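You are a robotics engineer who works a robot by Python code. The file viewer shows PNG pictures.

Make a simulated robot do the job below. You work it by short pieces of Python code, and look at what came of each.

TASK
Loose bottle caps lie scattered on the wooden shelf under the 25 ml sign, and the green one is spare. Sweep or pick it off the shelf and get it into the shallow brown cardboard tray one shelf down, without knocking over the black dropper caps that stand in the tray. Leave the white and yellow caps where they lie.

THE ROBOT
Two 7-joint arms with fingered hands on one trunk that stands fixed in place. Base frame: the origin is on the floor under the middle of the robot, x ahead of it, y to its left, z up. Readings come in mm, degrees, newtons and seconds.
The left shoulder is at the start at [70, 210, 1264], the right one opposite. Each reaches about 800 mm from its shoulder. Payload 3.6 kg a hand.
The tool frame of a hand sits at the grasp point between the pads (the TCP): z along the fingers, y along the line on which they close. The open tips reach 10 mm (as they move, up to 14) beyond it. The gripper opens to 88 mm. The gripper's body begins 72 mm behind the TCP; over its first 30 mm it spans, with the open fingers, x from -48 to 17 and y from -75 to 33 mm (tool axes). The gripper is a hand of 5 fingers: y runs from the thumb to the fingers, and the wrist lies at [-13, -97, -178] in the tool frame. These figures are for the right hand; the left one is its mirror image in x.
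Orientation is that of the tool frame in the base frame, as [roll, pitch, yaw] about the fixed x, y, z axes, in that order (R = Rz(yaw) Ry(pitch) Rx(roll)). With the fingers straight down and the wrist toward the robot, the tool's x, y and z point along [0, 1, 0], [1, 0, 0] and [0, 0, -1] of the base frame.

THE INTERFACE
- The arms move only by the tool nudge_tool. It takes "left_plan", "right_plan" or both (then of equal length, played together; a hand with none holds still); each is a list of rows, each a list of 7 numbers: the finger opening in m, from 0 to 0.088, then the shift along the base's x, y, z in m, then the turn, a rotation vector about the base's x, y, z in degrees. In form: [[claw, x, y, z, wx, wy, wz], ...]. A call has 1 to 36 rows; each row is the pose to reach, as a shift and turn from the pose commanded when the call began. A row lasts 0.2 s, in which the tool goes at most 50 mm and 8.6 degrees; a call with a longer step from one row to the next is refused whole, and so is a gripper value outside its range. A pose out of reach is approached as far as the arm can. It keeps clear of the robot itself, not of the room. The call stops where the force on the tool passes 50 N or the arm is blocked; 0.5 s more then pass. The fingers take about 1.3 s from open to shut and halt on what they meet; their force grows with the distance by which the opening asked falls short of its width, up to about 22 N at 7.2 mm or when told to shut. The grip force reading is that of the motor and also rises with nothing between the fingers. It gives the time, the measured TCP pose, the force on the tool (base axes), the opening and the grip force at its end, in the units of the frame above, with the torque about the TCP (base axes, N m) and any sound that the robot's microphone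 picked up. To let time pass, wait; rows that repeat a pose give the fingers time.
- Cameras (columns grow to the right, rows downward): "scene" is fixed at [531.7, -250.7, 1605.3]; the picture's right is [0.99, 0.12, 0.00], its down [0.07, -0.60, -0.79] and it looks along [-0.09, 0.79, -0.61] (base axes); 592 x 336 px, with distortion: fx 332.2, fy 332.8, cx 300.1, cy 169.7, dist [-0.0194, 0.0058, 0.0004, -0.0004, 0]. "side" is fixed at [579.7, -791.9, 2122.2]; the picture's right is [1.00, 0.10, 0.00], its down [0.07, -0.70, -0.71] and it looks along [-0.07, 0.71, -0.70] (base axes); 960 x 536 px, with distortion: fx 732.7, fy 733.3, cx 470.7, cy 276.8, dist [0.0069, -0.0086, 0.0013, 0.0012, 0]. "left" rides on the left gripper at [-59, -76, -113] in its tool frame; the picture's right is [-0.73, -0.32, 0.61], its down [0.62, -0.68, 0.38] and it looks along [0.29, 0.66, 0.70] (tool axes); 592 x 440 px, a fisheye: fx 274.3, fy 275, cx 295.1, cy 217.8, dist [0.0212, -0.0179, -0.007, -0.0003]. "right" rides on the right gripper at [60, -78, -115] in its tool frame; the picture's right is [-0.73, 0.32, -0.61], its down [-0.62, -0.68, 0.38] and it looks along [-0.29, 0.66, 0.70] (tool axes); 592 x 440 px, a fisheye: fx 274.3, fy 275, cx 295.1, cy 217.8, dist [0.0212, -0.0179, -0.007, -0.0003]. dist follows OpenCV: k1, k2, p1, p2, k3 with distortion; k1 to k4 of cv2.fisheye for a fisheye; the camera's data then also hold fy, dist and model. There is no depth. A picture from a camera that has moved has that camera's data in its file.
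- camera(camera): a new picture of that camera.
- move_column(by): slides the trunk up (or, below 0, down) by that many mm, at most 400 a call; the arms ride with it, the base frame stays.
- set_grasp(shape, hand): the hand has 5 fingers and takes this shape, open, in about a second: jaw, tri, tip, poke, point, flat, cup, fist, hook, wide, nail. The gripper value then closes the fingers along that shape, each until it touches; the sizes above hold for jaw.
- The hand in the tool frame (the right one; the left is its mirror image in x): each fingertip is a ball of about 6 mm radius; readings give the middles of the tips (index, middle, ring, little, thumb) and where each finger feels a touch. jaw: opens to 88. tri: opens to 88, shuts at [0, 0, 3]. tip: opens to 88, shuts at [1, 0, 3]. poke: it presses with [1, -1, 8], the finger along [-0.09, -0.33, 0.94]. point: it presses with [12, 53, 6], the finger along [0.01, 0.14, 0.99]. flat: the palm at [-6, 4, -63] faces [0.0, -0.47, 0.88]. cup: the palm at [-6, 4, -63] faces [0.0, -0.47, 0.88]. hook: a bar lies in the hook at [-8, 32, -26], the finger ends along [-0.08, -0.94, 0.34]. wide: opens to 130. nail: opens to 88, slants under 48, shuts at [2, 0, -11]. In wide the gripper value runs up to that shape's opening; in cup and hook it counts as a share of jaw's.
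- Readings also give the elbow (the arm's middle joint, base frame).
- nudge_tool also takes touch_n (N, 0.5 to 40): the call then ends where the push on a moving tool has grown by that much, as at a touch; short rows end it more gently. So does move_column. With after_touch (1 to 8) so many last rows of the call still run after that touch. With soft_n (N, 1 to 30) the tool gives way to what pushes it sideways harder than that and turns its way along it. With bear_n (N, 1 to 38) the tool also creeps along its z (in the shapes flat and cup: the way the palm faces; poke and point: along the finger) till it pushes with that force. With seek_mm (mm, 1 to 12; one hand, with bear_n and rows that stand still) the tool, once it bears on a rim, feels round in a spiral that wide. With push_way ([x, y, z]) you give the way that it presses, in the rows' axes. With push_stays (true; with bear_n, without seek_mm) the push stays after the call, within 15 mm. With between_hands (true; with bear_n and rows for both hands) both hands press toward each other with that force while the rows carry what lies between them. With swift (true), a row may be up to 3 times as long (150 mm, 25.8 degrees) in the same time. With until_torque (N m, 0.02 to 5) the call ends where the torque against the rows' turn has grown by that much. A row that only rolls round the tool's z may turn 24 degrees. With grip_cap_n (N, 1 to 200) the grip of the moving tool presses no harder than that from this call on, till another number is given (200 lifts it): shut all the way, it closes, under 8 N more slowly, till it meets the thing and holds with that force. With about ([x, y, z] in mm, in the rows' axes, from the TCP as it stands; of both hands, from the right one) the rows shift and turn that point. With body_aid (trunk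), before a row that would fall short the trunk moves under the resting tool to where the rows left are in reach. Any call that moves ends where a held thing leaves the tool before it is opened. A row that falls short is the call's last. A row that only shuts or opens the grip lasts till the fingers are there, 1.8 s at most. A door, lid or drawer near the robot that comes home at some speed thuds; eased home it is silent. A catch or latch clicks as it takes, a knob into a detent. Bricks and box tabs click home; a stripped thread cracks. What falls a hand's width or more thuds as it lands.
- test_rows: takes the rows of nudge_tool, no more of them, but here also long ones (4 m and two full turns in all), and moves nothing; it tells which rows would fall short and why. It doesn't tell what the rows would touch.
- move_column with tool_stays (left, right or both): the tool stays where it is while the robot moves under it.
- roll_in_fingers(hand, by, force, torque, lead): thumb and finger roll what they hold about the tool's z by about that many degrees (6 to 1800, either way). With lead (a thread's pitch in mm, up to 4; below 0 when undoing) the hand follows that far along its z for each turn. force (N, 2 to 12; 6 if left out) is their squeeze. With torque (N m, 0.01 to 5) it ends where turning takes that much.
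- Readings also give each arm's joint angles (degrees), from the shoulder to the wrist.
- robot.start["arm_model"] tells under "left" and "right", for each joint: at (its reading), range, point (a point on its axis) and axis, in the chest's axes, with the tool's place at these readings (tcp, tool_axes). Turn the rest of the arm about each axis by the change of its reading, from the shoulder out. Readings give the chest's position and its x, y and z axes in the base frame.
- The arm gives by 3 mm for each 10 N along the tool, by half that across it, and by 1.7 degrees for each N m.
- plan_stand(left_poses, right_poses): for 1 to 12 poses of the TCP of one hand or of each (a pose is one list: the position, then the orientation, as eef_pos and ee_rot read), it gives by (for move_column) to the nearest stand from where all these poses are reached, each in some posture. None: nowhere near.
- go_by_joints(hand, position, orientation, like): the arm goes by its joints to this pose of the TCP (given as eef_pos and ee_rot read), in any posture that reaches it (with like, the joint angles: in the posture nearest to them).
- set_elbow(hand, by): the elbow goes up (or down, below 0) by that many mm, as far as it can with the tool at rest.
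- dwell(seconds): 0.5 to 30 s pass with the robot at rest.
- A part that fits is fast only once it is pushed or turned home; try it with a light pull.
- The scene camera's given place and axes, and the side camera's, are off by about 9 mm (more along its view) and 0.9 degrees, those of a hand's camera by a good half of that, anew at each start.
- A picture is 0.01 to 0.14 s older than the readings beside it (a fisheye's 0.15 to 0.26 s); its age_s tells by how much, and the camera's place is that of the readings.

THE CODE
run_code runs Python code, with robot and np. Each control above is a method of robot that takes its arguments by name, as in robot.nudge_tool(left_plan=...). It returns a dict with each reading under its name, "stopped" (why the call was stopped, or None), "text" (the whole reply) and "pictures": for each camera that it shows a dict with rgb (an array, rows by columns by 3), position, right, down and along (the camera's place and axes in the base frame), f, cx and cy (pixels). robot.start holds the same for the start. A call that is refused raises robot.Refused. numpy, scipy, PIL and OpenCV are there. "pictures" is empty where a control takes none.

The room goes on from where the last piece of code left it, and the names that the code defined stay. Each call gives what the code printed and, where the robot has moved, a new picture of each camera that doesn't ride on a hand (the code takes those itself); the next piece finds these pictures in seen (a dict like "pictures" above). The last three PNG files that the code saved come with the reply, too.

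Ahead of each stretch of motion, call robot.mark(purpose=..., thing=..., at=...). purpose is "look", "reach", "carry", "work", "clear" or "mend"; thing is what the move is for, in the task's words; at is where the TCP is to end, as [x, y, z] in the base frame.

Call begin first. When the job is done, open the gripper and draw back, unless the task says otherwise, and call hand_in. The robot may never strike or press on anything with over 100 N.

Request:
begin()

```text
The code runs in /workdir/runs/start0.
time: 0.0
left_eef_pos: [393.1, 411.4, 1234.6]
left_ee_rot: [-180.0, 0.0, 90.0]
left_contact_force: [0.7, -0.1, 0.2]
left_ft_torque: [-0.02, 0.02, -0.03]
left_finger_gap: 88.0
left_grip_force: 0.1
left_shape: jaw
left_fingertips: [[-4.5, 49.0, 2.2], [9.3, 49.8, 3.3], [23.3, 49.9, 0.6], [35.9, 47.6, -15.9], [0.3, -49.4, 0.9]]
left_joint angles: [47.6, 109.4, -26.4, 121.6, 99.2, -67.4, 23.5]
left_elbow: [20.8, 502.5, 1343.0]
right_eef_pos: [484.4, 65.9, 1289.6]
right_ee_rot: [179.9, 0.0, 90.0]
right_contact_force: [-0.1, 1.2, 0.8]
right_ft_torque: [-0.01, 0.0, 0.01]
right_finger_gap: 87.6
right_grip_force: 0.1
right_shape: jaw
right_fingertips: [[4.2, 49.1, 2.1], [-8.8, 49.4, 3.6], [-24.0, 49.5, -0.5], [-36.7, 47.9, -15.8], [0.7, -50.0, 0.8]]
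right_joint angles: [131.2, 9.1, -99.6, 92.0, 93.8, -80.8, 82.3]
right_elbow: [306.7, -230.6, 1461.7]
trunk travel left (down, up): [-800.0, 140.0]
chest position: [3.2, 1.9, 1264.4]
chest axes: [[1.0, 0.0004, -0.0019], [-0.0004, 1.0, -0.0017], [0.0019, 0.0017, 1.0]]
at 0 s; pictures: scene, side
```

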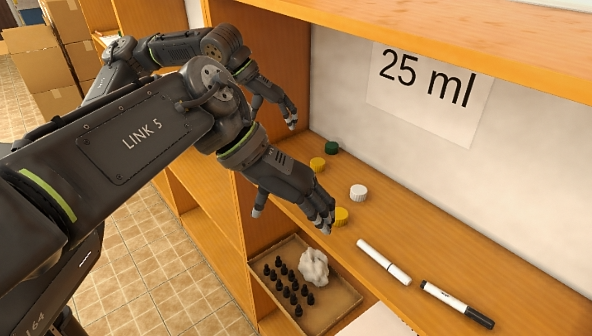

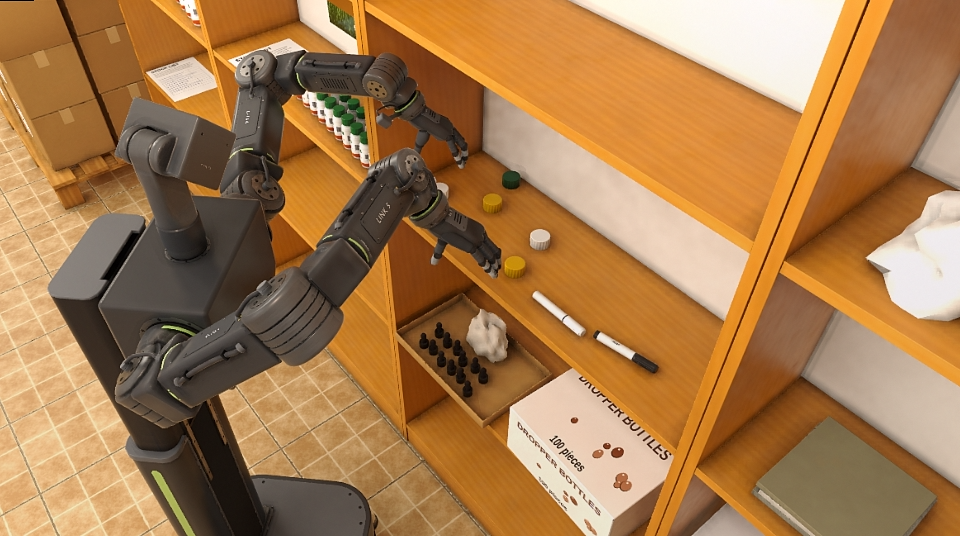

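```python
import cv2, json
from PIL import Image
print(robot.start.keys())
for k,v in robot.start.items():
    if k not in('pictures','text'): print(k, v)
P0=robot.start['pictures']
for k,v in P0.items():
    print(k,{a:b for a,b in v.items() if a!='rgb'})
def save(name,rgb,box=None,s=1):
    im=Image.fromarray(np.asarray(rgb).astype(np.uint8))
    if box: im=im.crop(box)
    im=im.resize((int(im.width*s),int(im.height*s)),Image.BICUBIC)
    im.save(name)
L=robot.camera(camera='left'); R=robot.camera(camera='right')
print(L['text']); print(R['text'])
L0=L['pictures']['left']; R0=R['pictures']['right']
for v in (L0,R0): print({a:b for a,b in v.items() if a!='rgb'})
save('l.png',L0['rgb'],s=2); save('r.png',R0['rgb'],s=2)
save('side.png',P0['side']['rgb'],(360,110,700,450),4)
```

```text
dict_keys(['stopped', 'text', 'time', 'left_eef_pos', 'left_ee_rot', 'left_contact_force', 'left_ft_torque', 'left_finger_gap', 'left_grip_force', 'left_shape', 'left_fingertips', 'left_joint angles', 'left_elbow', 'right_eef_pos', 'right_ee_rot', 'right_contact_force', 'right_ft_torque', 'right_finger_gap', 'right_grip_force', 'right_shape', 'right_fingertips', 'right_joint angles', 'right_elbow', 'trunk travel left (down, up)', 'chest position', 'chest axes', 'pictures', 'arm_model'])
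stopped None
time 0.0
left_eef_pos [393.1, 411.4, 1234.6]
left_ee_rot [-180.0, 0.0, 90.0]
left_contact_force [0.7, -0.1, 0.2]
left_ft_torque [-0.02, 0.02, -0.03]
left_finger_gap 88.0
left_grip_force 0.1
left_shape jaw
left_fingertips [[-4.5, 49.0, 2.2], [9.3, 49.8, 3.3], [23.3, 49.9, 0.6], [35.9, 47.6, -15.9], [0.3, -49.4, 0.9]]
left_joint angles [47.6, 109.4, -26.4, 121.6, 99.2, -67.4, 23.5]
left_elbow [20.8, 502.5, 1343.0]
right_eef_pos [484.4, 65.9, 1289.6]
right_ee_rot [179.9, 0.0, 90.0]
right_contact_force [-0.1, 1.2, 0.8]
right_ft_torque [-0.01, 0.0, 0.01]
right_finger_gap 87.6
right_grip_force 0.1
right_shape jaw
right_fingertips [[4.2, 49.1, 2.1], [-8.8, 49.4, 3.6], [-24.0, 49.5, -0.5], [-36.7, 47.9, -15.8], [0.7, -50.0, 0.8]]
right_joint angles [131.2, 9.1, -99.6, 92.0, 93.8, -80.8, 82.3]
right_elbow [306.7, -230.6, 1461.7]
trunk travel left (down, up) [-800.0, 140.0]
chest position [3.2, 1.9, 1264.4]
chest axes [[1.0, 0.0004, -0.0019], [-0.0004, 1.0, -0.0017], [0.0019, 0.0017, 1.0]]
arm_model {'left': {'at': [47.58, 109.42, -26.43, 121.63, 99.21, -67.42, 23.52], 'range': [[-66.0, 170.0], [-23.0, 147.0], [-147.0, 147.0], [2.0, 144.0], [-164.0, 164.0], [-81.0, 81.0], [-172.0, 172.0]], 'point': [[67.6, 140.2, 0.5], [67.6, 208.1, 0.6], [45.0, 294.9, 21.4], [18.8, 501.6, 80.9], [111.1, 492.8, 111.4], [290.6, 419.8, 152.0], [323.8, 419.9, 108.2]], 'axis': [[0.0, -1.0, -0.0017], [0.6732, -0.0013, 0.7395], [0.2459, -0.9427, -0.2255], [0.3249, 0.2993, -0.8971], [-0.9066, 0.3689, -0.2052], [-0.318, -0.9165, -0.2425], [-0.6043, -0.0011, 0.7967]], 'slides': [False, False, False, False, False, False, False], 'tcp': [388.0, 407.5, -25.5], 'tool_axes': [[0.0, 1.0, 0.0014], [1.0, 0.0, 0.0032], [0.0032, 0.0014, -1.0]]}, 'right': {'at': [131.19, 9.12, -99.62, 92.01, 93.78, -80.81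, 82.35], 'range': [[-66.0, 170.0], [-23.0, 147.0], [-147.0, 147.0], [2.0, 144.0], [-164.0, 164.0], [-81.0, 81.0], [-172.0, 172.0]], 'point': [[67.6, -144.5, 0.0], [67.6, -212.5, -0.1], [135.9, -227.2, 59.9], [301.8, -233.1, 199.1], [342.4, -145.6, 214.0], [382.3, 48.2, 205.4], [415.5, 48.4, 161.6]], 'axis': [[0.0, -1.0, -0.0017], [0.66, 0.0013, -0.7512], [0.7417, -0.1596, 0.6514], [-0.6309, 0.1637, 0.7584], [0.2015, 0.9785, -0.0435], [0.7893, -0.1359, 0.5988], [0.6048, 0.0032, -0.7964]], 'slides': [False, False, False, False, False, False, False], 'tcp': [479.8, 61.5, 28.0], 'tool_axes': [[0.0003, 1.0, 0.0042], [1.0, -0.0003, 0.0037], [0.0037, 0.0042, -1.0]]}}
scene {'position': array([ 531.7, -250.7, 1605.3]), 'right': array([0.993 , 0.1184, 0.    ]), 'down': array([ 0.0721, -0.605 , -0.7929]), 'along': array([-0.0939,  0.7874, -0.6093]), 'f': 332.2, 'cx': 300.1, 'cy': 169.7, 'fy': 332.8, 'dist': array([-0.0194,  0.0058,  0.0004, -0.0004,  0.    ]), 'model': 'radial', 'age_s': 0.105}
right {'position': array([ 408.2,  124.8, 1406.8]), 'right': array([ 0.3228, -0.7264,  0.6067]), 'down': array([-0.6808, -0.6235, -0.3843]), 'along': array([ 0.6574, -0.2891, -0.6958]), 'f': 274.3, 'cx': 295.1, 'cy': 217.8, 'fy': 275.0, 'dist': array([ 0.0212, -0.0179, -0.007 , -0.0003]), 'model': 'fisheye', 'age_s': 0.233}
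left {'position': array([ 316.1,  353.4, 1349.1]), 'right': array([-0.3231, -0.7274, -0.6054]), 'down': array([-0.6821,  0.6224, -0.3838]), 'along': array([ 0.6559,  0.2889, -0.6973]), 'f': 274.3, 'cx': 295.1, 'cy': 217.8, 'fy': 275.0, 'dist': array([ 0.0212, -0.0179, -0.007 , -0.0003]), 'model': 'fisheye', 'age_s': 0.256}
side {'position': array([ 579.7, -791.9, 2122.2]), 'right': array([0.9954, 0.0961, 0.    ]), 'down': array([ 0.0672, -0.6961, -0.7148]), 'along': array([-0.0687,  0.7115, -0.6993]), 'f': 732.7, 'cx': 470.7, 'cy': 276.8, 'fy': 733.3, 'dist': array([ 0.0069, -0.0086,  0.0013,  0.0012,  0.    ]), 'model': 'radial', 'age_s': 0.103}
taken
taken
{'position': array([ 316.1,  353.4, 1349.1]), 'right': array([-0.3231, -0.7274, -0.6054]), 'down': array([-0.6821,  0.6224, -0.3838]), 'along': array([ 0.6559,  0.2889, -0.6973]), 'f': 274.3, 'cx': 295.1, 'cy': 217.8, 'fy': 275.0, 'dist': array([ 0.0212, -0.0179, -0.007 , -0.0003]), 'model': 'fisheye', 'age_s': 0.256}
{'position': array([ 408.2,  124.8, 1406.8]), 'right': array([ 0.3228, -0.7264,  0.6067]), 'down': array([-0.6808, -0.6235, -0.3843]), 'along': array([ 0.6574, -0.2891, -0.6958]), 'f': 274.3, 'cx': 295.1, 'cy': 217.8, 'fy': 275.0, 'dist': array([ 0.0212, -0.0179, -0.007 , -0.0003]), 'model': 'fisheye', 'age_s': 0.233}
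at 0 s; pictures: l.png, r.png, side.png
```

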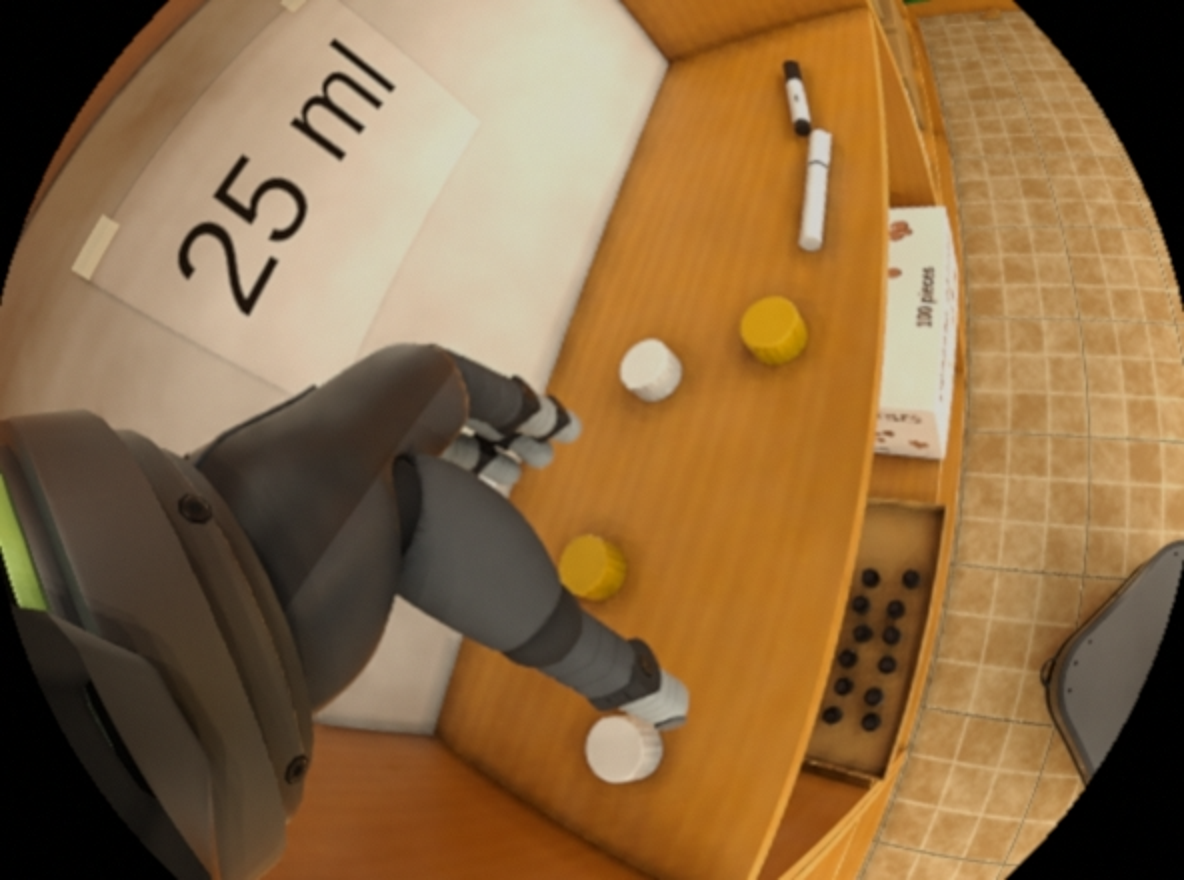

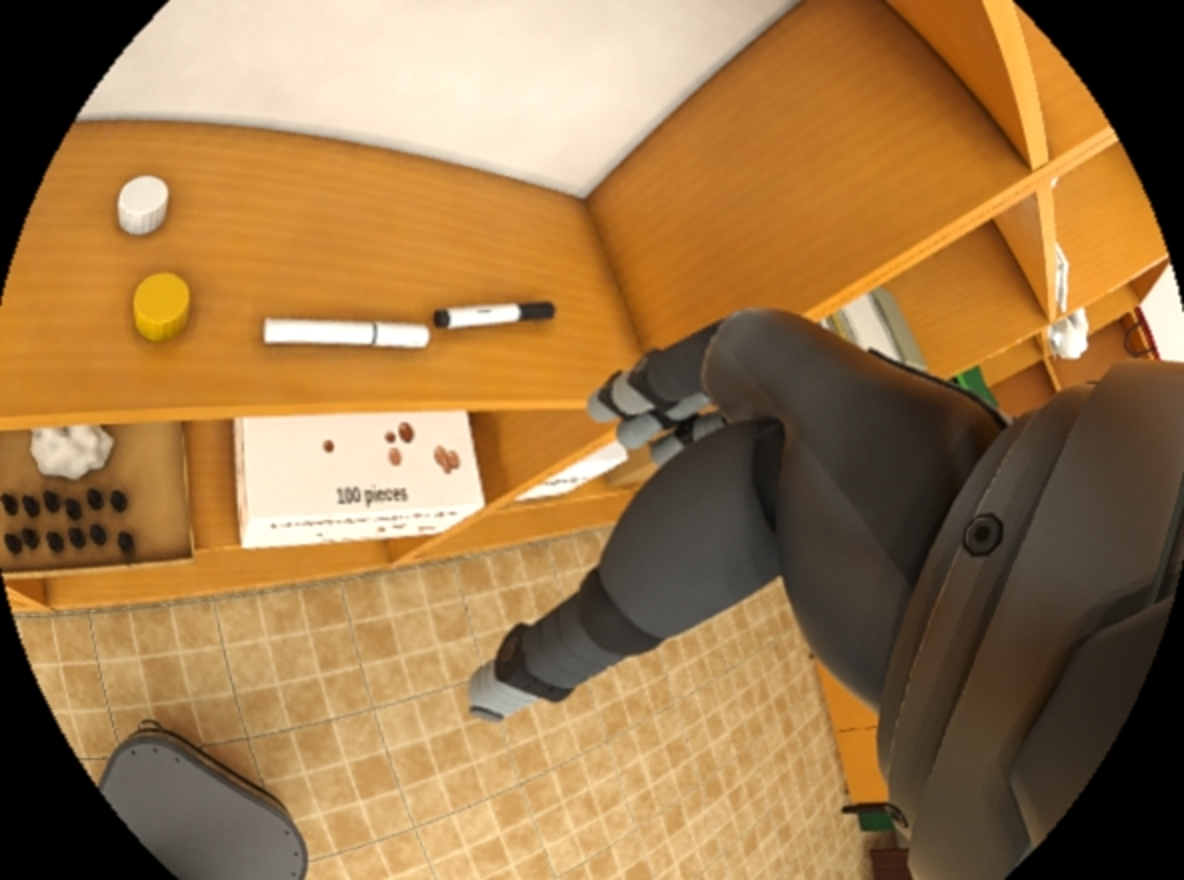

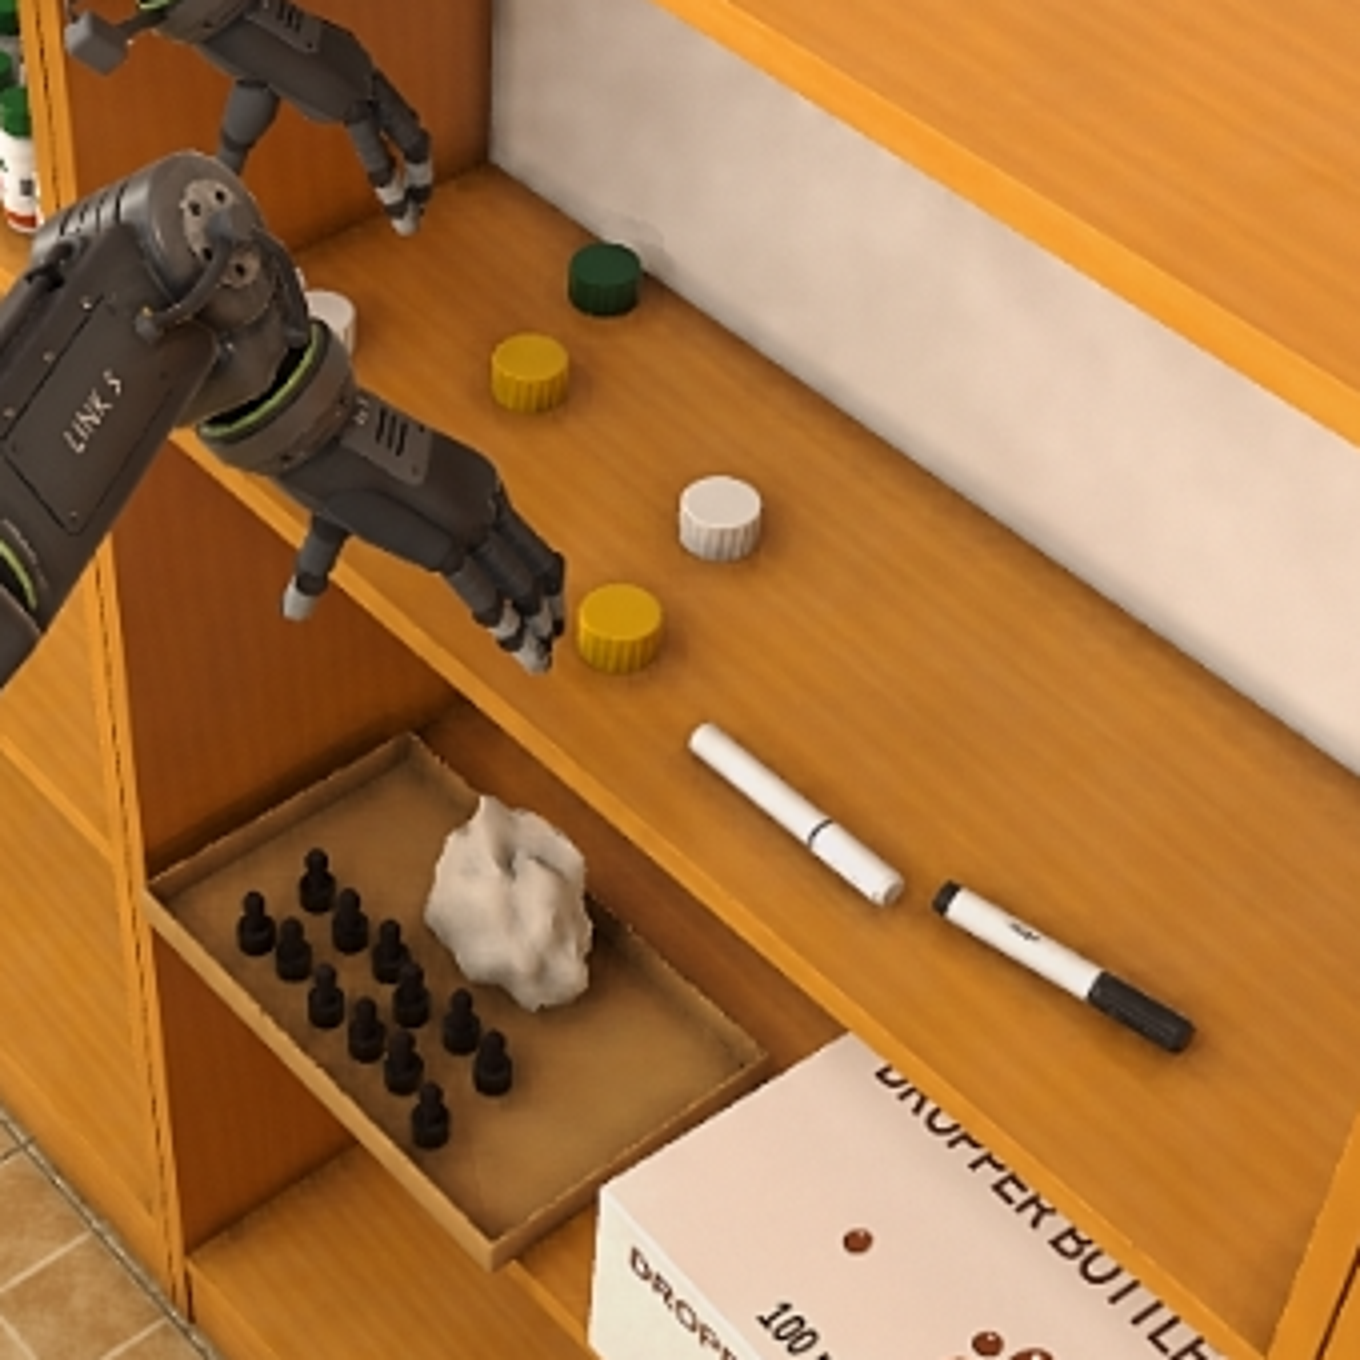

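```python
def ray(c,u,v):
    K=np.array([[c['f'],0,c['cx']],[0,c.get('fy',c['f']),c['cy']],[0,0,1.]])
    p=np.array([[[u,v]]],float)
    if c['model']=='fisheye':
        xd=(u-c['cx'])/c['f']; yd=(v-c['cy'])/c['fy']; td=np.hypot(xd,yd); k=c['dist']; t=td
        for _ in range(30):
            t=td/(1+k[0]*t**2+k[1]*t**4+k[2]*t**6+k[3]*t**8)
        d=np.array([np.sin(t)*xd/max(td,1e-9),np.sin(t)*yd/max(td,1e-9),np.cos(t)])
    else:
        q=cv2.undistortPoints(p,K,np.array(c['dist'],float))[0,0]; d=np.array([q[0],q[1],1.])
    w=d[0]*np.array(c['right'])+d[1]*np.array(c['down'])+d[2]*np.array(c['along'])
    return np.array(c['position'],float), w/np.linalg.norm(w)
def proj(c,X):
    X=np.array(X,float)-c['position']; x,y,z=X@c['right'],X@c['down'],X@c['along']; k=c['dist']
    if c['model']=='fisheye':
        r=np.hypot(x,y); t=np.arctan2(r,z); td=t*(1+k[0]*t**2+k[1]*t**4+k[2]*t**6+k[3]*t**8)
        return np.array([c['cx']+c['f']*td*x/r, c['cy']+c['fy']*td*y/r])
    x/=z;y/=z;r2=x*x+y*y; s=1+k[0]*r2+k[1]*r2**2+k[4]*r2**3
    xd=x*s+2*k[2]*x*y+k[3]*(r2+2*x*x); yd=y*s+k[2]*(r2+2*y*y)+2*k[3]*x*y
    return np.array([c['cx']+c['f']*xd,c['cy']+c['fy']*yd])
def tri(obs):
    A=np.zeros((3,3));b=np.zeros(3);rs=[]
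    for c,u,v in obs:
        o,d=ray(c,u,v); M=np.eye(3)-np.outer(d,d); A+=M;b+=M@o; rs.append((o,M))
    X=np.linalg.solve(A,b)
    return X,[round(float(np.linalg.norm(M@(X-o))),1) for o,M in rs]
def onz(c,u,v,z):
    o,d=ray(c,u,v); return o+d*(z-o[2])/d[2]
from PIL import ImageDraw
def grid(name,rgb,box,s,step=10,pts=None):
    im=Image.fromarray(np.asarray(rgb).astype(np.uint8)).crop(box)
    im=im.resize((im.width*s,im.height*s),Image.BICUBIC); d=ImageDraw.Draw(im)
    for u in range((box[0]+step-1)//step*step,box[2],step):
        x=(u-box[0]+.5)*s; d.line([x,0,x,8],fill=(0,255,255)); d.text((x+2,8),str(u),fill=(0,255,255))
    for v in range((box[1]+step-1)//step*step,box[3],step):
        y=(v-box[1]+.5)*s; d.line([0,y,8,y],fill=(0,255,255)); d.text((10,y-5),str(v),fill=(0,255,255))
    if pts is not None:
        for p in pts:
            x=(p[0]-box[0]+.5)*s;y=(p[1]-box[1]+.5)*s; d.ellipse([x-2,y-2,x+2,y+2],fill=(255,0,255))
    im.save(name)
SC=P0['scene'];SD=P0['side']
grid('a.png',SC['rgb'],(230,100,430,336),6,20)
grid('b.png',SD['rgb'],(380,130,620,430),5,20)
```

```text
at 0 s; pictures: a.png, b.png
```

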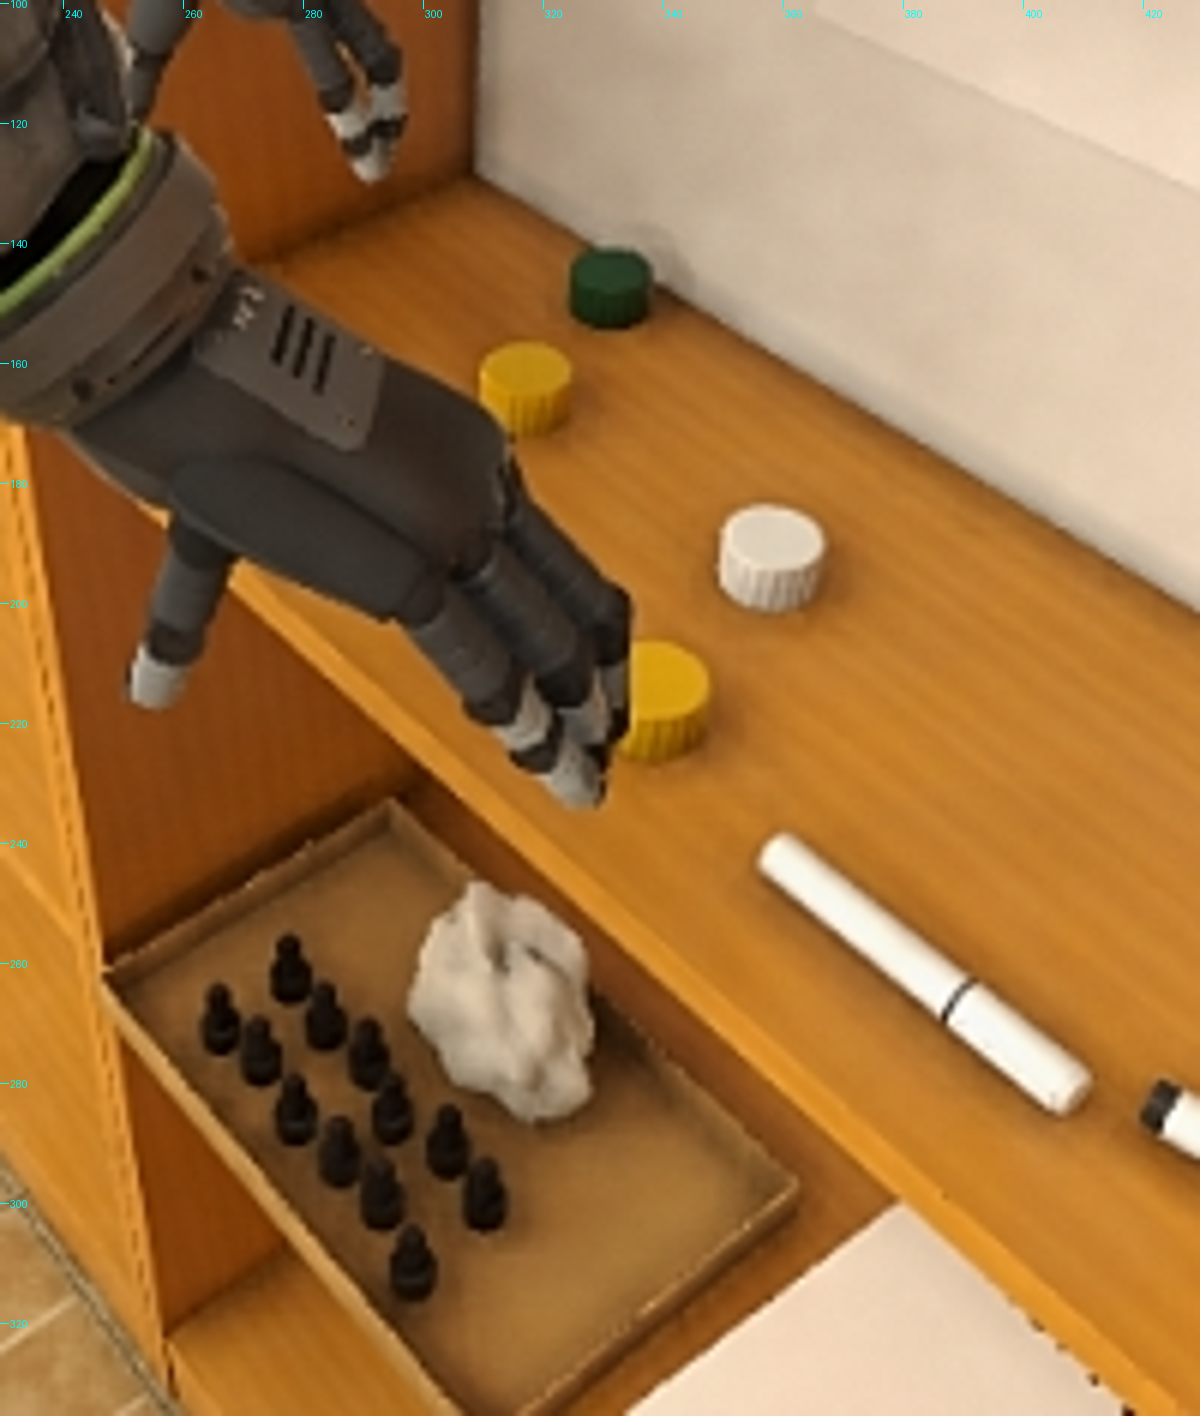

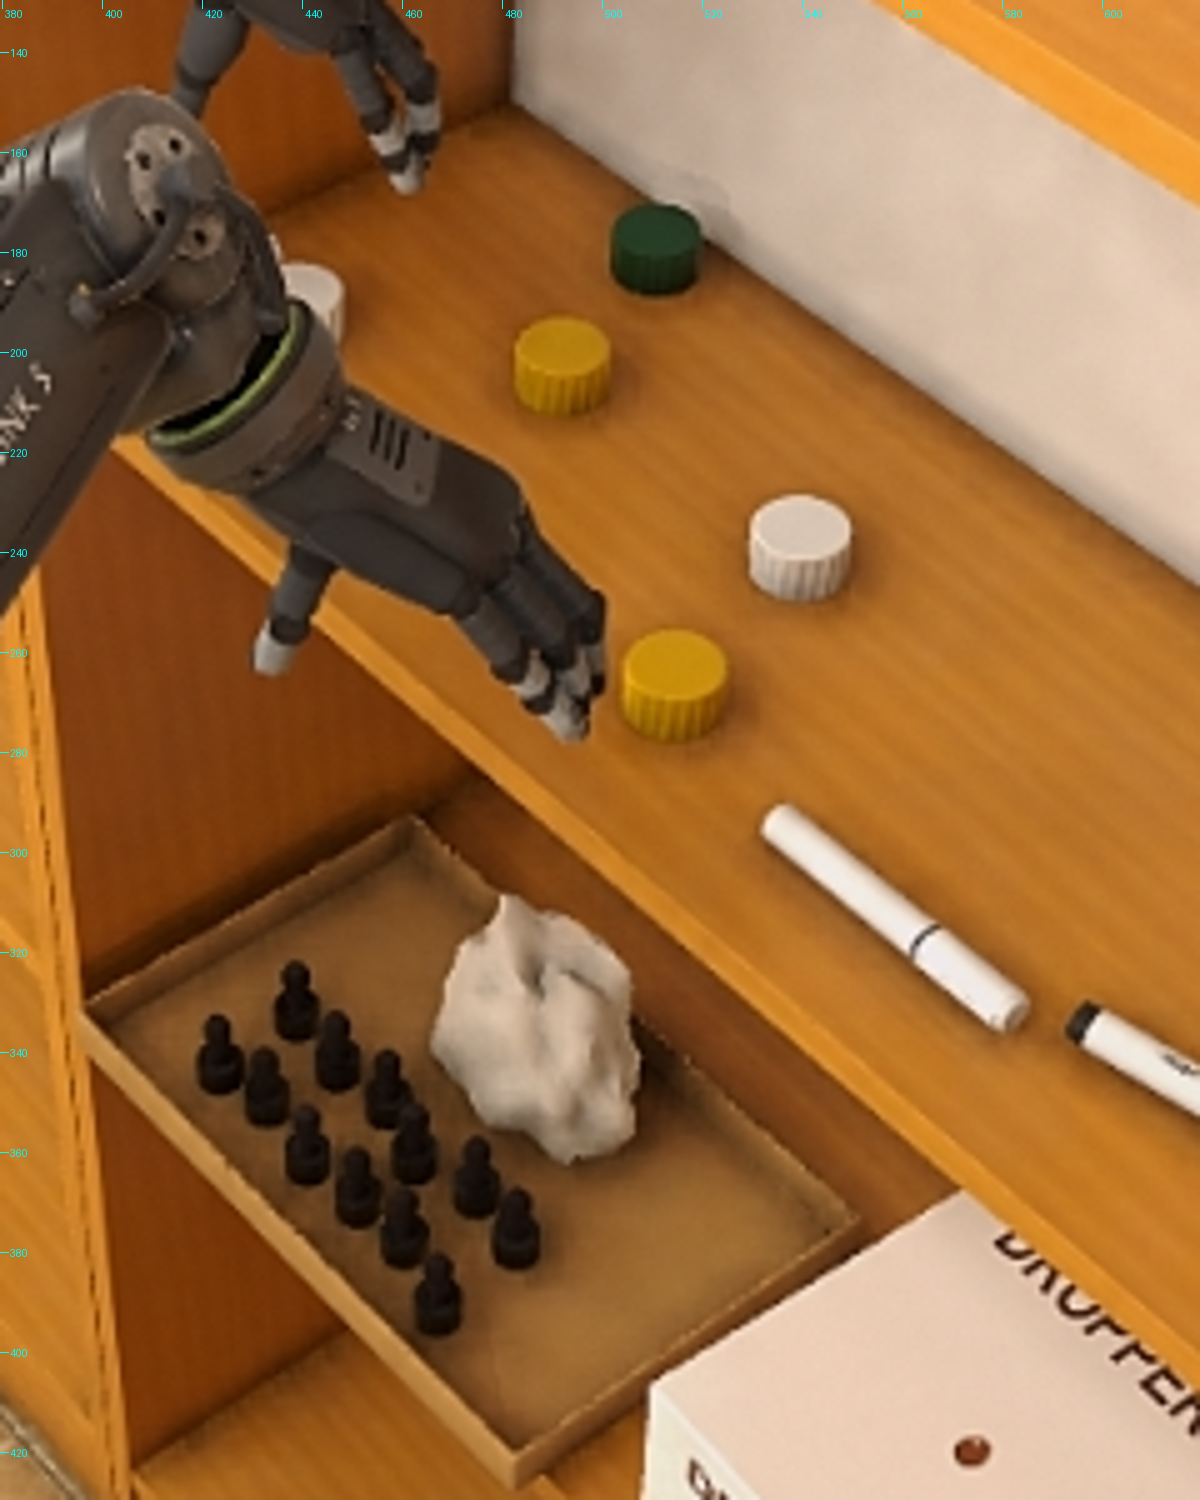

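```python
grid('a.png',L0['rgb'],(200,0,500,220),4,20)
grid('b.png',L0['rgb'],(200,220,500,440),4,20)
grid('c.png',R0['rgb'],(0,60,330,310),4,20)
```

```text
at 0 s; pictures: a.png, b.png, c.png
```

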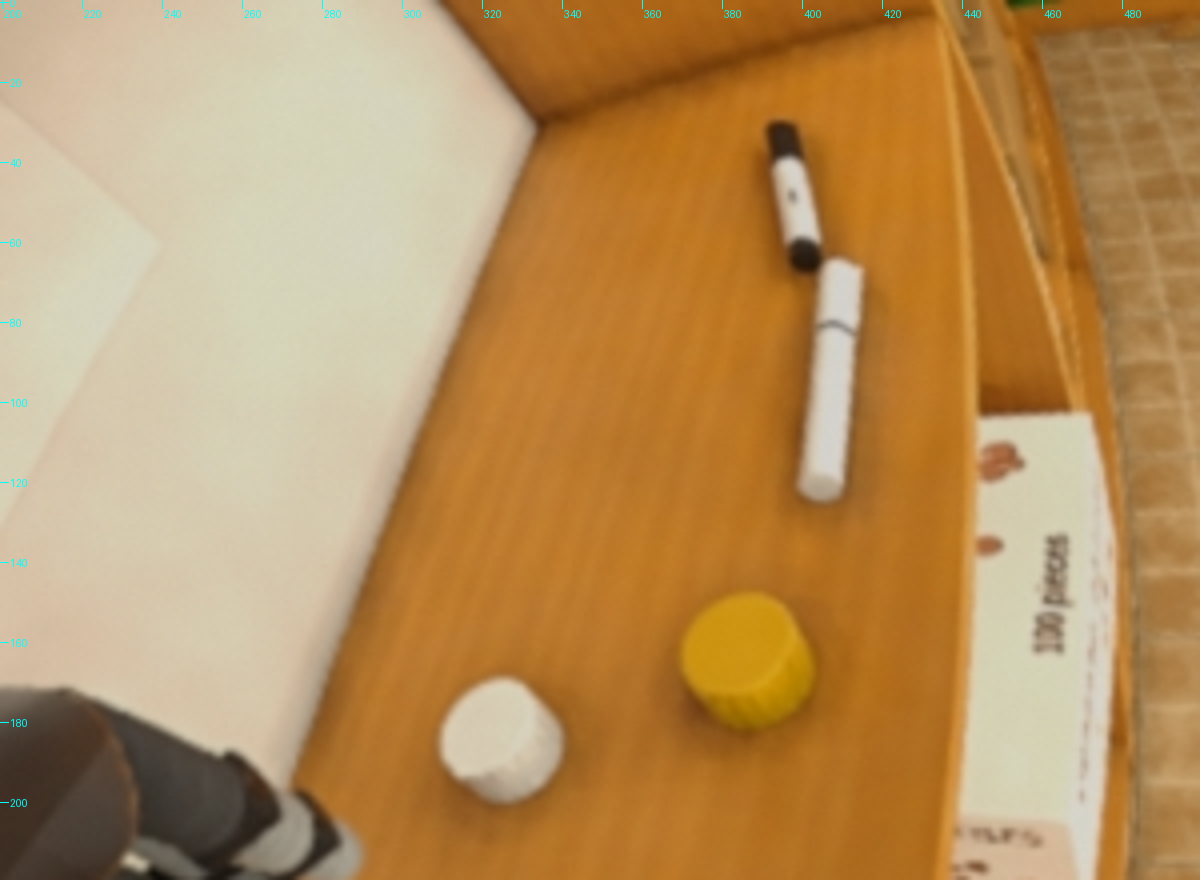

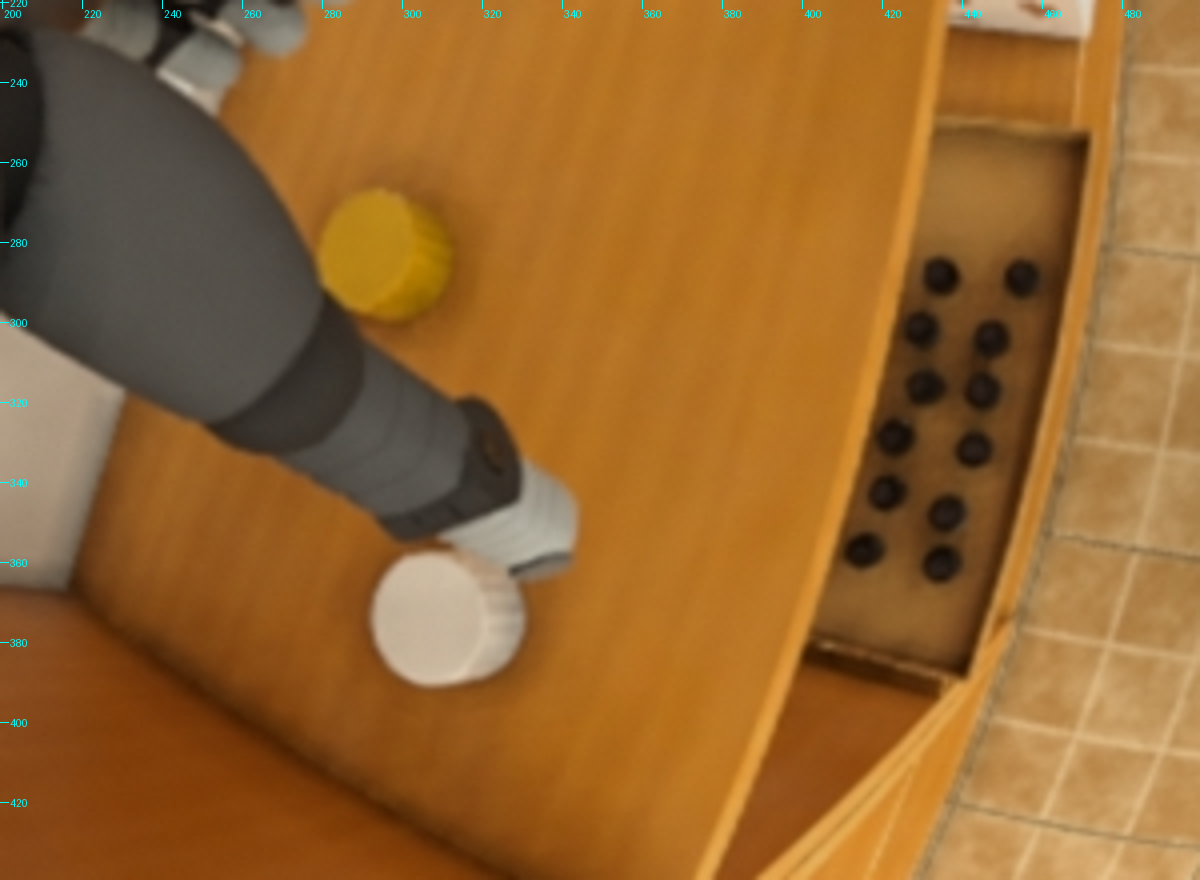

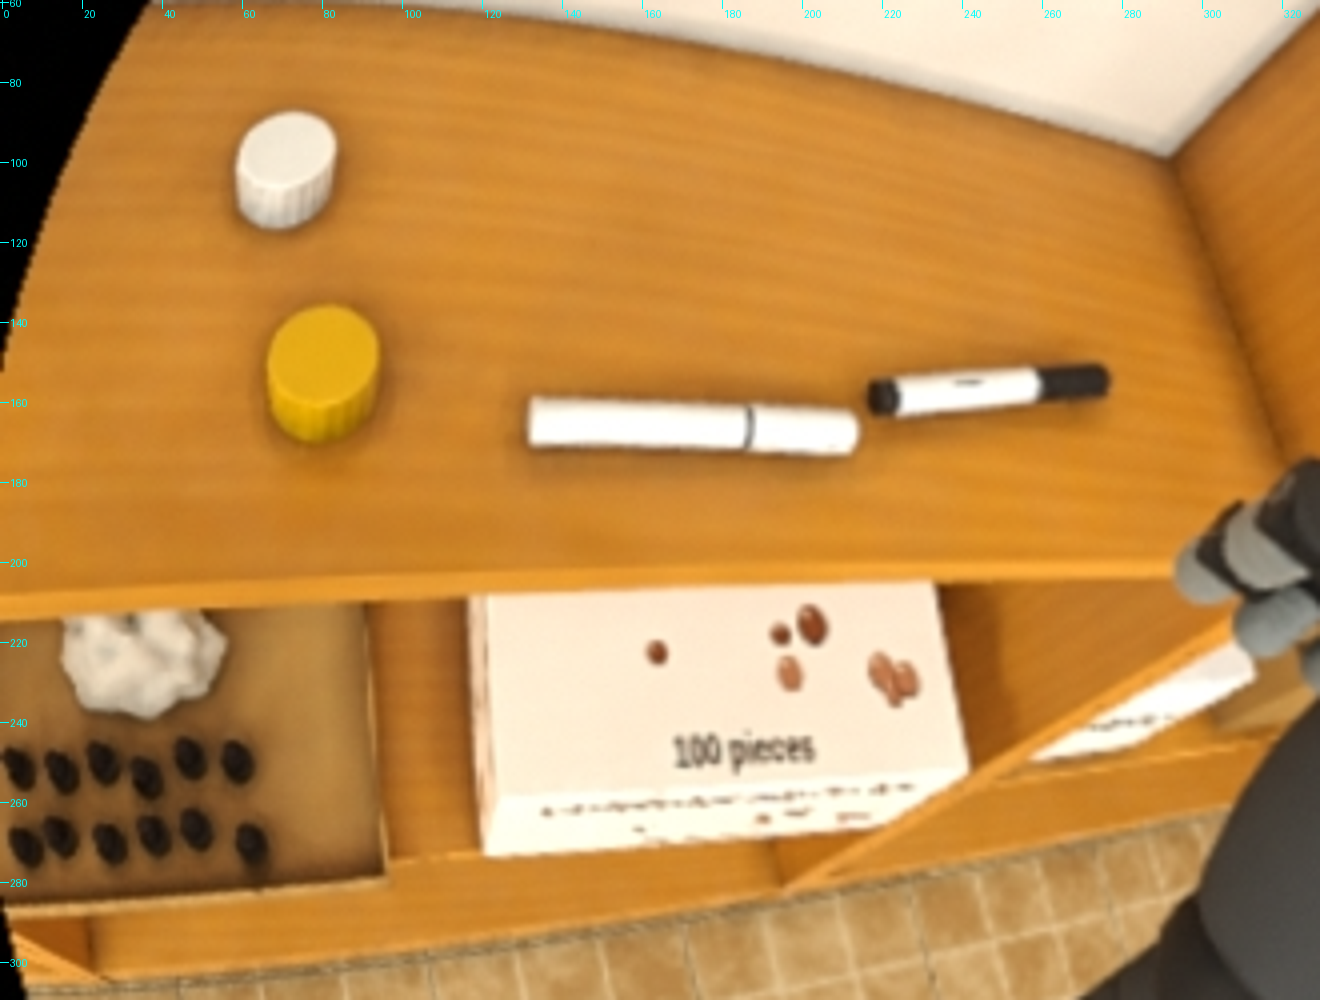

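```python
from scipy.spatial.transform import Rotation as Rot
from scipy.optimize import least_squares
np.set_printoptions(precision=1,suppress=True,linewidth=150)
a=lambda x,y:('SC',230+x/6-.5,100+y/6-.5)
b=lambda x,y:('SD',380+x/5-.5,130+y/5-.5)
l1=lambda x,y:('L0',200+x/4-.5,y/4-.5)
l2=lambda x,y:('L0',200+x/4-.5,220+y/4-.5)
r=lambda x,y:('R0',x/4-.5,60+y/4-.5)
cams={'SC':SC,'SD':SD,'L0':L0,'R0':R0}
# silhouette centres of caps = their 3D centres
obs={
'green':[a(610,288),b(656,249)],
'yel1':[a(526,388),b(562,366),l2(385,255)],
'white1':[a(772,558),b(800,548),l1(502,740),r(286,170)],
'yel2':[b(675,686),l1(748,660),r(323,373),a(655,701)],
'penring':[a(957,1000),b(924,943),l1(837,330),r(749,427)],
'pen2end':[a(1161,1106),b(1084,1022),l1(804,254),r(883,397)],
'cornerL':[a(474,174),b(511,103),l2(72,588)],
'cornerR':[l1(539,124),r(1171,157)],
'trayFL':[a(104,972),b(82,1008),l2(968,680)],
'trayFR':[b(515,1458),l2(1091,133),r(387,878)],
'trayBL':[a(390,800),b(414,817)],
'trayBR':[a(797,1185),b(858,1218)],
'boxFLtop':[b(652,1388),l1(1066,820),r(497,796)],
'boxFRtop':[l1(1091,413),r(969,768)],
'dot':[b(972,1451),l1(988,546),r(657,652)],
'dF6':[a(413,1268),b(438,1298),l2(1021,277),r(252,844)],
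'dB6':[a(485,1197),b(516,1232),l2(940,276),r(237,762)],
'dF1':[a(220,1022),b(219,1058),l2(941,564),r(27,847)],
'dB1':[a(290,972),b(296,1004),l2(864,550),r(19,769)],
'thumbR':[a(153,682),b(272,655)],
'thumbL':[],
}
del obs['thumbL']
S=robot.start
def toolR(rot): return Rot.from_euler('xyz',rot,degrees=True).as_matrix()
known={'thumbR':np.array(S['right_eef_pos'])+toolR(S['right_ee_rot'])@np.array(S['right_fingertips'][4])}
print(known)
init={}
for k,o in obs.items():
    X,e=tri([(cams[n],u,v) for n,u,v in o]); init[k]=X; print(k,X,e)
def adj(c,p):
    Rm=Rot.from_rotvec(np.radians(p[3:6])).as_matrix(); d=dict(c)
    d['position']=c['position']+p[:3]
    for k in('right','down','along'): d[k]=Rm@c[k]
    return d
def bundle(cams,obs,known,sig):
    cn=list(cams);pn=list(obs)
    x0=np.concatenate([np.zeros(6*len(cn))]+[tri([(cams[n],u,v) for n,u,v in obs[k]])[0] if len(obs[k])>1 else known[k] for k in pn])
    def un(x):
        return {n:adj(cams[n],x[6*i:6*i+6]) for i,n in enumerate(cn)},{k:x[6*len(cn)+3*j:6*len(cn)+3*j+3] for j,k in enumerate(pn)}
    def f(x):
        C,P=un(x);res=[]
        for i,n in enumerate(cn):
            res+=list(x[6*i:6*i+3]/sig[n][0])+list(x[6*i+3:6*i+6]/sig[n][1])
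        for k in pn:
            for n,u,v in obs[k]: res+=list((proj(C[n],P[k])-[u,v])/0.6)
            if k in known: res+=list((P[k]-known[k])/2.5)
        return np.array(res)
    s=least_squares(f,x0,loss='soft_l1'); C,P=un(s.x)
    for i,n in enumerate(cn): print(n,s.x[6*i:6*i+3],np.round(s.x[6*i+3:6*i+6],2).tolist())
    for k in pn: print(k,P[k],[round(float(np.linalg.norm(proj(C[n],P[k])-[u,v])),1) for n,u,v in obs[k]])
    return C,P
sig={'SC':(6,.55),'SD':(6,.55),'L0':(3,.33),'R0':(3,.33)}
C,P=bundle(cams,obs,known,sig)
```

```text
{'thumbR': array([ 434.4,   66.6, 1288.7])}
green [ 523.5 1115.1  698.9] [1.3, 1.3]
yel1 [ 496.1  515.6 1056.6] [17.0, 16.9, 1.0]
white1 [ 610.4  407.3 1053. ] [14.7, 14.5, 3.0, 6.2]
yel2 [ 562.4  317.5 1051.8] [13.2, 3.3, 6.3, 14.0]
penring [ 667.3  186.  1051.1] [11.5, 10.2, 5.7, 8.1]
pen2end [ 729.3  154.8 1047. ] [10.8, 9.9, 6.1, 8.1]
cornerL [ 453.3  728.3 1047.3] [19.5, 21.1, 3.9]
cornerR [1096.3  126.9 1025.7] [6.8, 6.8]
trayFL [249.1 499.9 603.9] [19.4, 15.5, 5.6]
trayFR [510.5 246.  604.6] [3.5, 5.4, 8.3]
trayBL [ 475.3  135.6 1167.9] [0.6, 0.6]
trayBR [656.9 310.2 727.8] [10.5, 10.5]
boxFLtop [576.  202.2 733.9] [3.1, 4.6, 6.9]
boxFRtop [823.  -61.2 692.7] [5.4, 5.4]
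dot [705.1 148.3 799.3] [11.4, 16.3, 23.8]
dF6 [462.4 337.7 588.6] [17.8, 13.6, 7.0, 6.4]
dB6 [497.9 383.2 590.2] [17.7, 13.2, 6.2, 6.6]
dF1 [328.9 479.4 594.2] [20.1, 15.9, 7.2, 7.1]
dB1 [364.9 519.6 597. ] [20.9, 15.9, 6.6, 5.6]
thumbR [ 451.2   -2.8 1363. ] [9.8, 9.8]
SC [ 2.6 -4.9  8. ] [0.48, -0.04, -0.73]
SD [ 0.9  0.1 -4.4] [-0.52, -0.51, 0.38]
L0 [-2.7 -1.6  4.6] [-0.1, -0.12, 0.09]
R0 [-2.1  3.9 -3.1] [-0.13, 0.24, -0.44]
green [ 539.7  620.6 1042.6] [0.1, 0.0]
yel1 [ 502.6  520.3 1048.5] [0.2, 0.0, 0.1]
white1 [ 616.1  408.7 1046.7] [0.1, 0.2, 0.1, 0.2]
yel2 [ 567.   317.5 1046. ] [0.0, 0.0, 0.1, 0.1]
penring [ 672.6  184.  1046.1] [0.5, 0.2, 0.3, 0.5]
pen2end [ 735.2  152.2 1042.2] [0.1, 0.4, 0.4, 0.6]
cornerL [ 458.8  738.7 1037.8] [0.1, 0.1, 0.0]
cornerR [1083.5  126.5 1031.1] [0.3, 0.3]
trayFL [250.7 507.1 582.4] [0.8, 0.2, 0.6]
trayFR [514.7 243.6 577.5] [0.2, 0.1, 0.4]
trayBL [418.6 650.8 604.4] [0.4, 0.3]
trayBR [680.  403.2 588.2] [0.2, 0.2]
boxFLtop [581.1 198.3 713.4] [0.6, 0.6, 0.6]
boxFRtop [806.4 -54.3 713.6] [0.4, 0.4]
dot [719.2 125.8 792. ] [0.6, 0.8, 20.8]
dF6 [466.4 341.  570.3] [0.3, 0.2, 0.3, 0.4]
dB6 [502.8 387.6 571. ] [0.2, 0.1, 0.1, 0.1]
dF1 [330.3 487.9 571.8] [0.1, 0.2, 0.1, 0.3]
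dB1 [367.3 529.3 573.9] [0.2, 0.1, 0.2, 0.1]
thumbR [ 437.7   66.6 1288.2] [0.1, 0.1]
at 0 s; pictures: none, as the robot has not moved
```

```python
obs.pop('dot')
def bundle(cams,obs,known,sig,levels=()):
    cn=list(cams);pn=list(obs)
    x0=np.concatenate([np.zeros(6*len(cn))]+[P[k] if k in P else tri([(cams[n],u,v) for n,u,v in obs[k]])[0] for k in pn])
    def un(x):
        return {n:adj(cams[n],x[6*i:6*i+6]) for i,n in enumerate(cn)},{k:x[6*len(cn)+3*j:6*len(cn)+3*j+3] for j,k in enumerate(pn)}
    def f(x):
        C,Q=un(x);res=[]
        for i,n in enumerate(cn):
            res+=list(x[6*i:6*i+3]/sig[n][0])+list(x[6*i+3:6*i+6]/sig[n][1])
        for k in pn:
            for n,u,v in obs[k]: res+=list((proj(C[n],Q[k])-[u,v])/0.5)
            if k in known: res+=list((Q[k]-known[k])/2.5)
        for g,sg in levels:
            z=np.array([Q[k][2] for k in g]); res+=list((z-z.mean())/sg)
        return np.array(res)
    s=least_squares(f,x0,loss='soft_l1'); C,Q=un(s.x)
    for i,n in enumerate(cn): print(n,s.x[6*i:6*i+3],np.round(s.x[6*i+3:6*i+6],2).tolist())
    for k in pn: print(k,Q[k],[round(float(np.linalg.norm(proj(C[n],Q[k])-[u,v])),1) for n,u,v in obs[k]])
    return C,Q
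lev=[(['green','yel1','white1','yel2'],.5),(['cornerL','cornerR'],1.5),(['trayFL','trayFR','trayBL','trayBR'],1.5),(['dF6','dB6','dF1','dB1'],1)]
C,P=bundle(cams,obs,known,sig,lev)
sv=P['cornerR']-P['cornerL']; sv[2]=0; sv/=np.linalg.norm(sv); nv=np.array([-sv[1],sv[0],0]); print(sv.round(3).tolist(),np.degrees(np.arctan2(sv[1],sv[0])))
O=P['cornerL'].copy();O[2]=0
def sh(X): X=np.array(X)-O; return np.array([X@sv,X@nv,X[2]])
def ba(s): return O+s[0]*sv+s[1]*nv+np.array([0,0,s[2]])
for k in P: print(k,sh(P[k]))
for k,w in(('green',90/5),('yel1',97/5),('white1',103/5),('yel2',107/5)):
    print(k,'diam',w/732.7*((P[k]-C['SD']['position'])@C['SD']['along']))
print('L',sh(S['left_eef_pos']),'R',sh(S['right_eef_pos']),'Lsh',sh([70,210,1264]),'Rsh',sh([70,-210,1264]))
grid('a.png',SD['rgb'],(495,162,530,195),24,5)
grid('b.png',SD['rgb'],(300,0,900,536),2,50)
grid('c.png',SC['rgb'],(0,0,592,336),2,50)
```

```text
SC [ 2.8 -4.6  8.4] [0.38, -0.03, -0.78]
SD [ 0.5  1.2 -2.5] [-0.63, -0.49, 0.32]
L0 [-4.1 -1.6  4.8] [-0.22, -0.24, 0.06]
R0 [-1.4  3.  -3.7] [-0.16, 0.21, -0.34]
green [ 540.6  613.9 1045.8] [0.1, 0.1]
yel1 [ 503.4  521.3 1045.9] [0.2, 0.2, 0.2]
white1 [ 616.7  408.3 1045.8] [0.1, 0.1, 0.0, 0.1]
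yel2 [ 567.3  316.6 1045.8] [0.1, 0.1, 0.1, 0.1]
penring [ 673.   182.9 1046.2] [0.5, 0.2, 0.2, 0.3]
pen2end [ 735.5  151.2 1042.4] [0.1, 0.2, 0.2, 0.3]
cornerL [ 459.5  741.2 1034.7] [0.1, 0.1, 0.1]
cornerR [1077.9  126.7 1034.8] [0.2, 0.2]
trayFL [250.8 507.4 578.7] [0.8, 0.1, 0.9]
trayFR [515.2 241.8 578. ] [0.2, 0.1, 0.3]
trayBL [416.7 672.5 578.4] [0.5, 0.3]
trayBR [681.4 407.9 578.5] [0.3, 0.2]
boxFLtop [581.6 196.9 713.3] [0.7, 0.6, 0.8]
boxFRtop [804.3 -53.6 718.6] [0.6, 0.5]
dF6 [466.9 339.2 570.5] [0.3, 0.1, 0.3, 0.3]
dB6 [503.3 386.  570.5] [0.1, 0.1, 0.1, 0.1]
dF1 [330.7 486.6 570.6] [0.1, 0.1, 0.1, 0.3]
dB1 [367.7 529.  570.8] [0.1, 0.3, 0.3, 0.1]
thumbR [ 438.1   66.5 1288.1] [0.1, 0.1]
[0.709, -0.705, 0.0] -44.81638732600614
green [ 147.3  -33.1 1045.8]
yel1 [ 186.2 -125.  1045.9]
white1 [ 346.2 -125.3 1045.8]
yel2 [ 375.8 -225.1 1045.8]
penring [ 544.9 -245.5 1046.2]
pen2end [ 611.7 -224.  1042.4]
cornerL [   0.     0.  1034.7]
cornerR [ 871.7    0.  1034.8]
trayFL [  16.7 -312.9  578.7]
trayFR [ 391.5 -315.   578. ]
trayBL [ 18.1 -78.8 578.4]
trayBR [392.3 -80.  578.5]
boxFLtop [ 470.3 -300.   713.3]
boxFRtop [ 804.8 -320.8  718.6]
dF6 [ 288.6 -279.9  570.5]
dB6 [ 281.4 -221.   570.5]
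dF1 [  88.1 -271.3  570.6]
dB1 [  84.4 -215.2  570.8]
thumbR [ 460.3 -493.7 1288.1]
green diam 43.0031734992834
yel1 diam 44.686715981473306
white1 diam 45.005662645073066
yel2 diam 44.968750732799116
L [ 185.4 -280.7 1234.6] R [ 493.6 -461.4 1289.6] Lsh [  98.1 -651.3 1264. ] Rsh [ 394.1 -949.2 1264. ]
at 0 s; pictures: a.png, b.png, c.png
```

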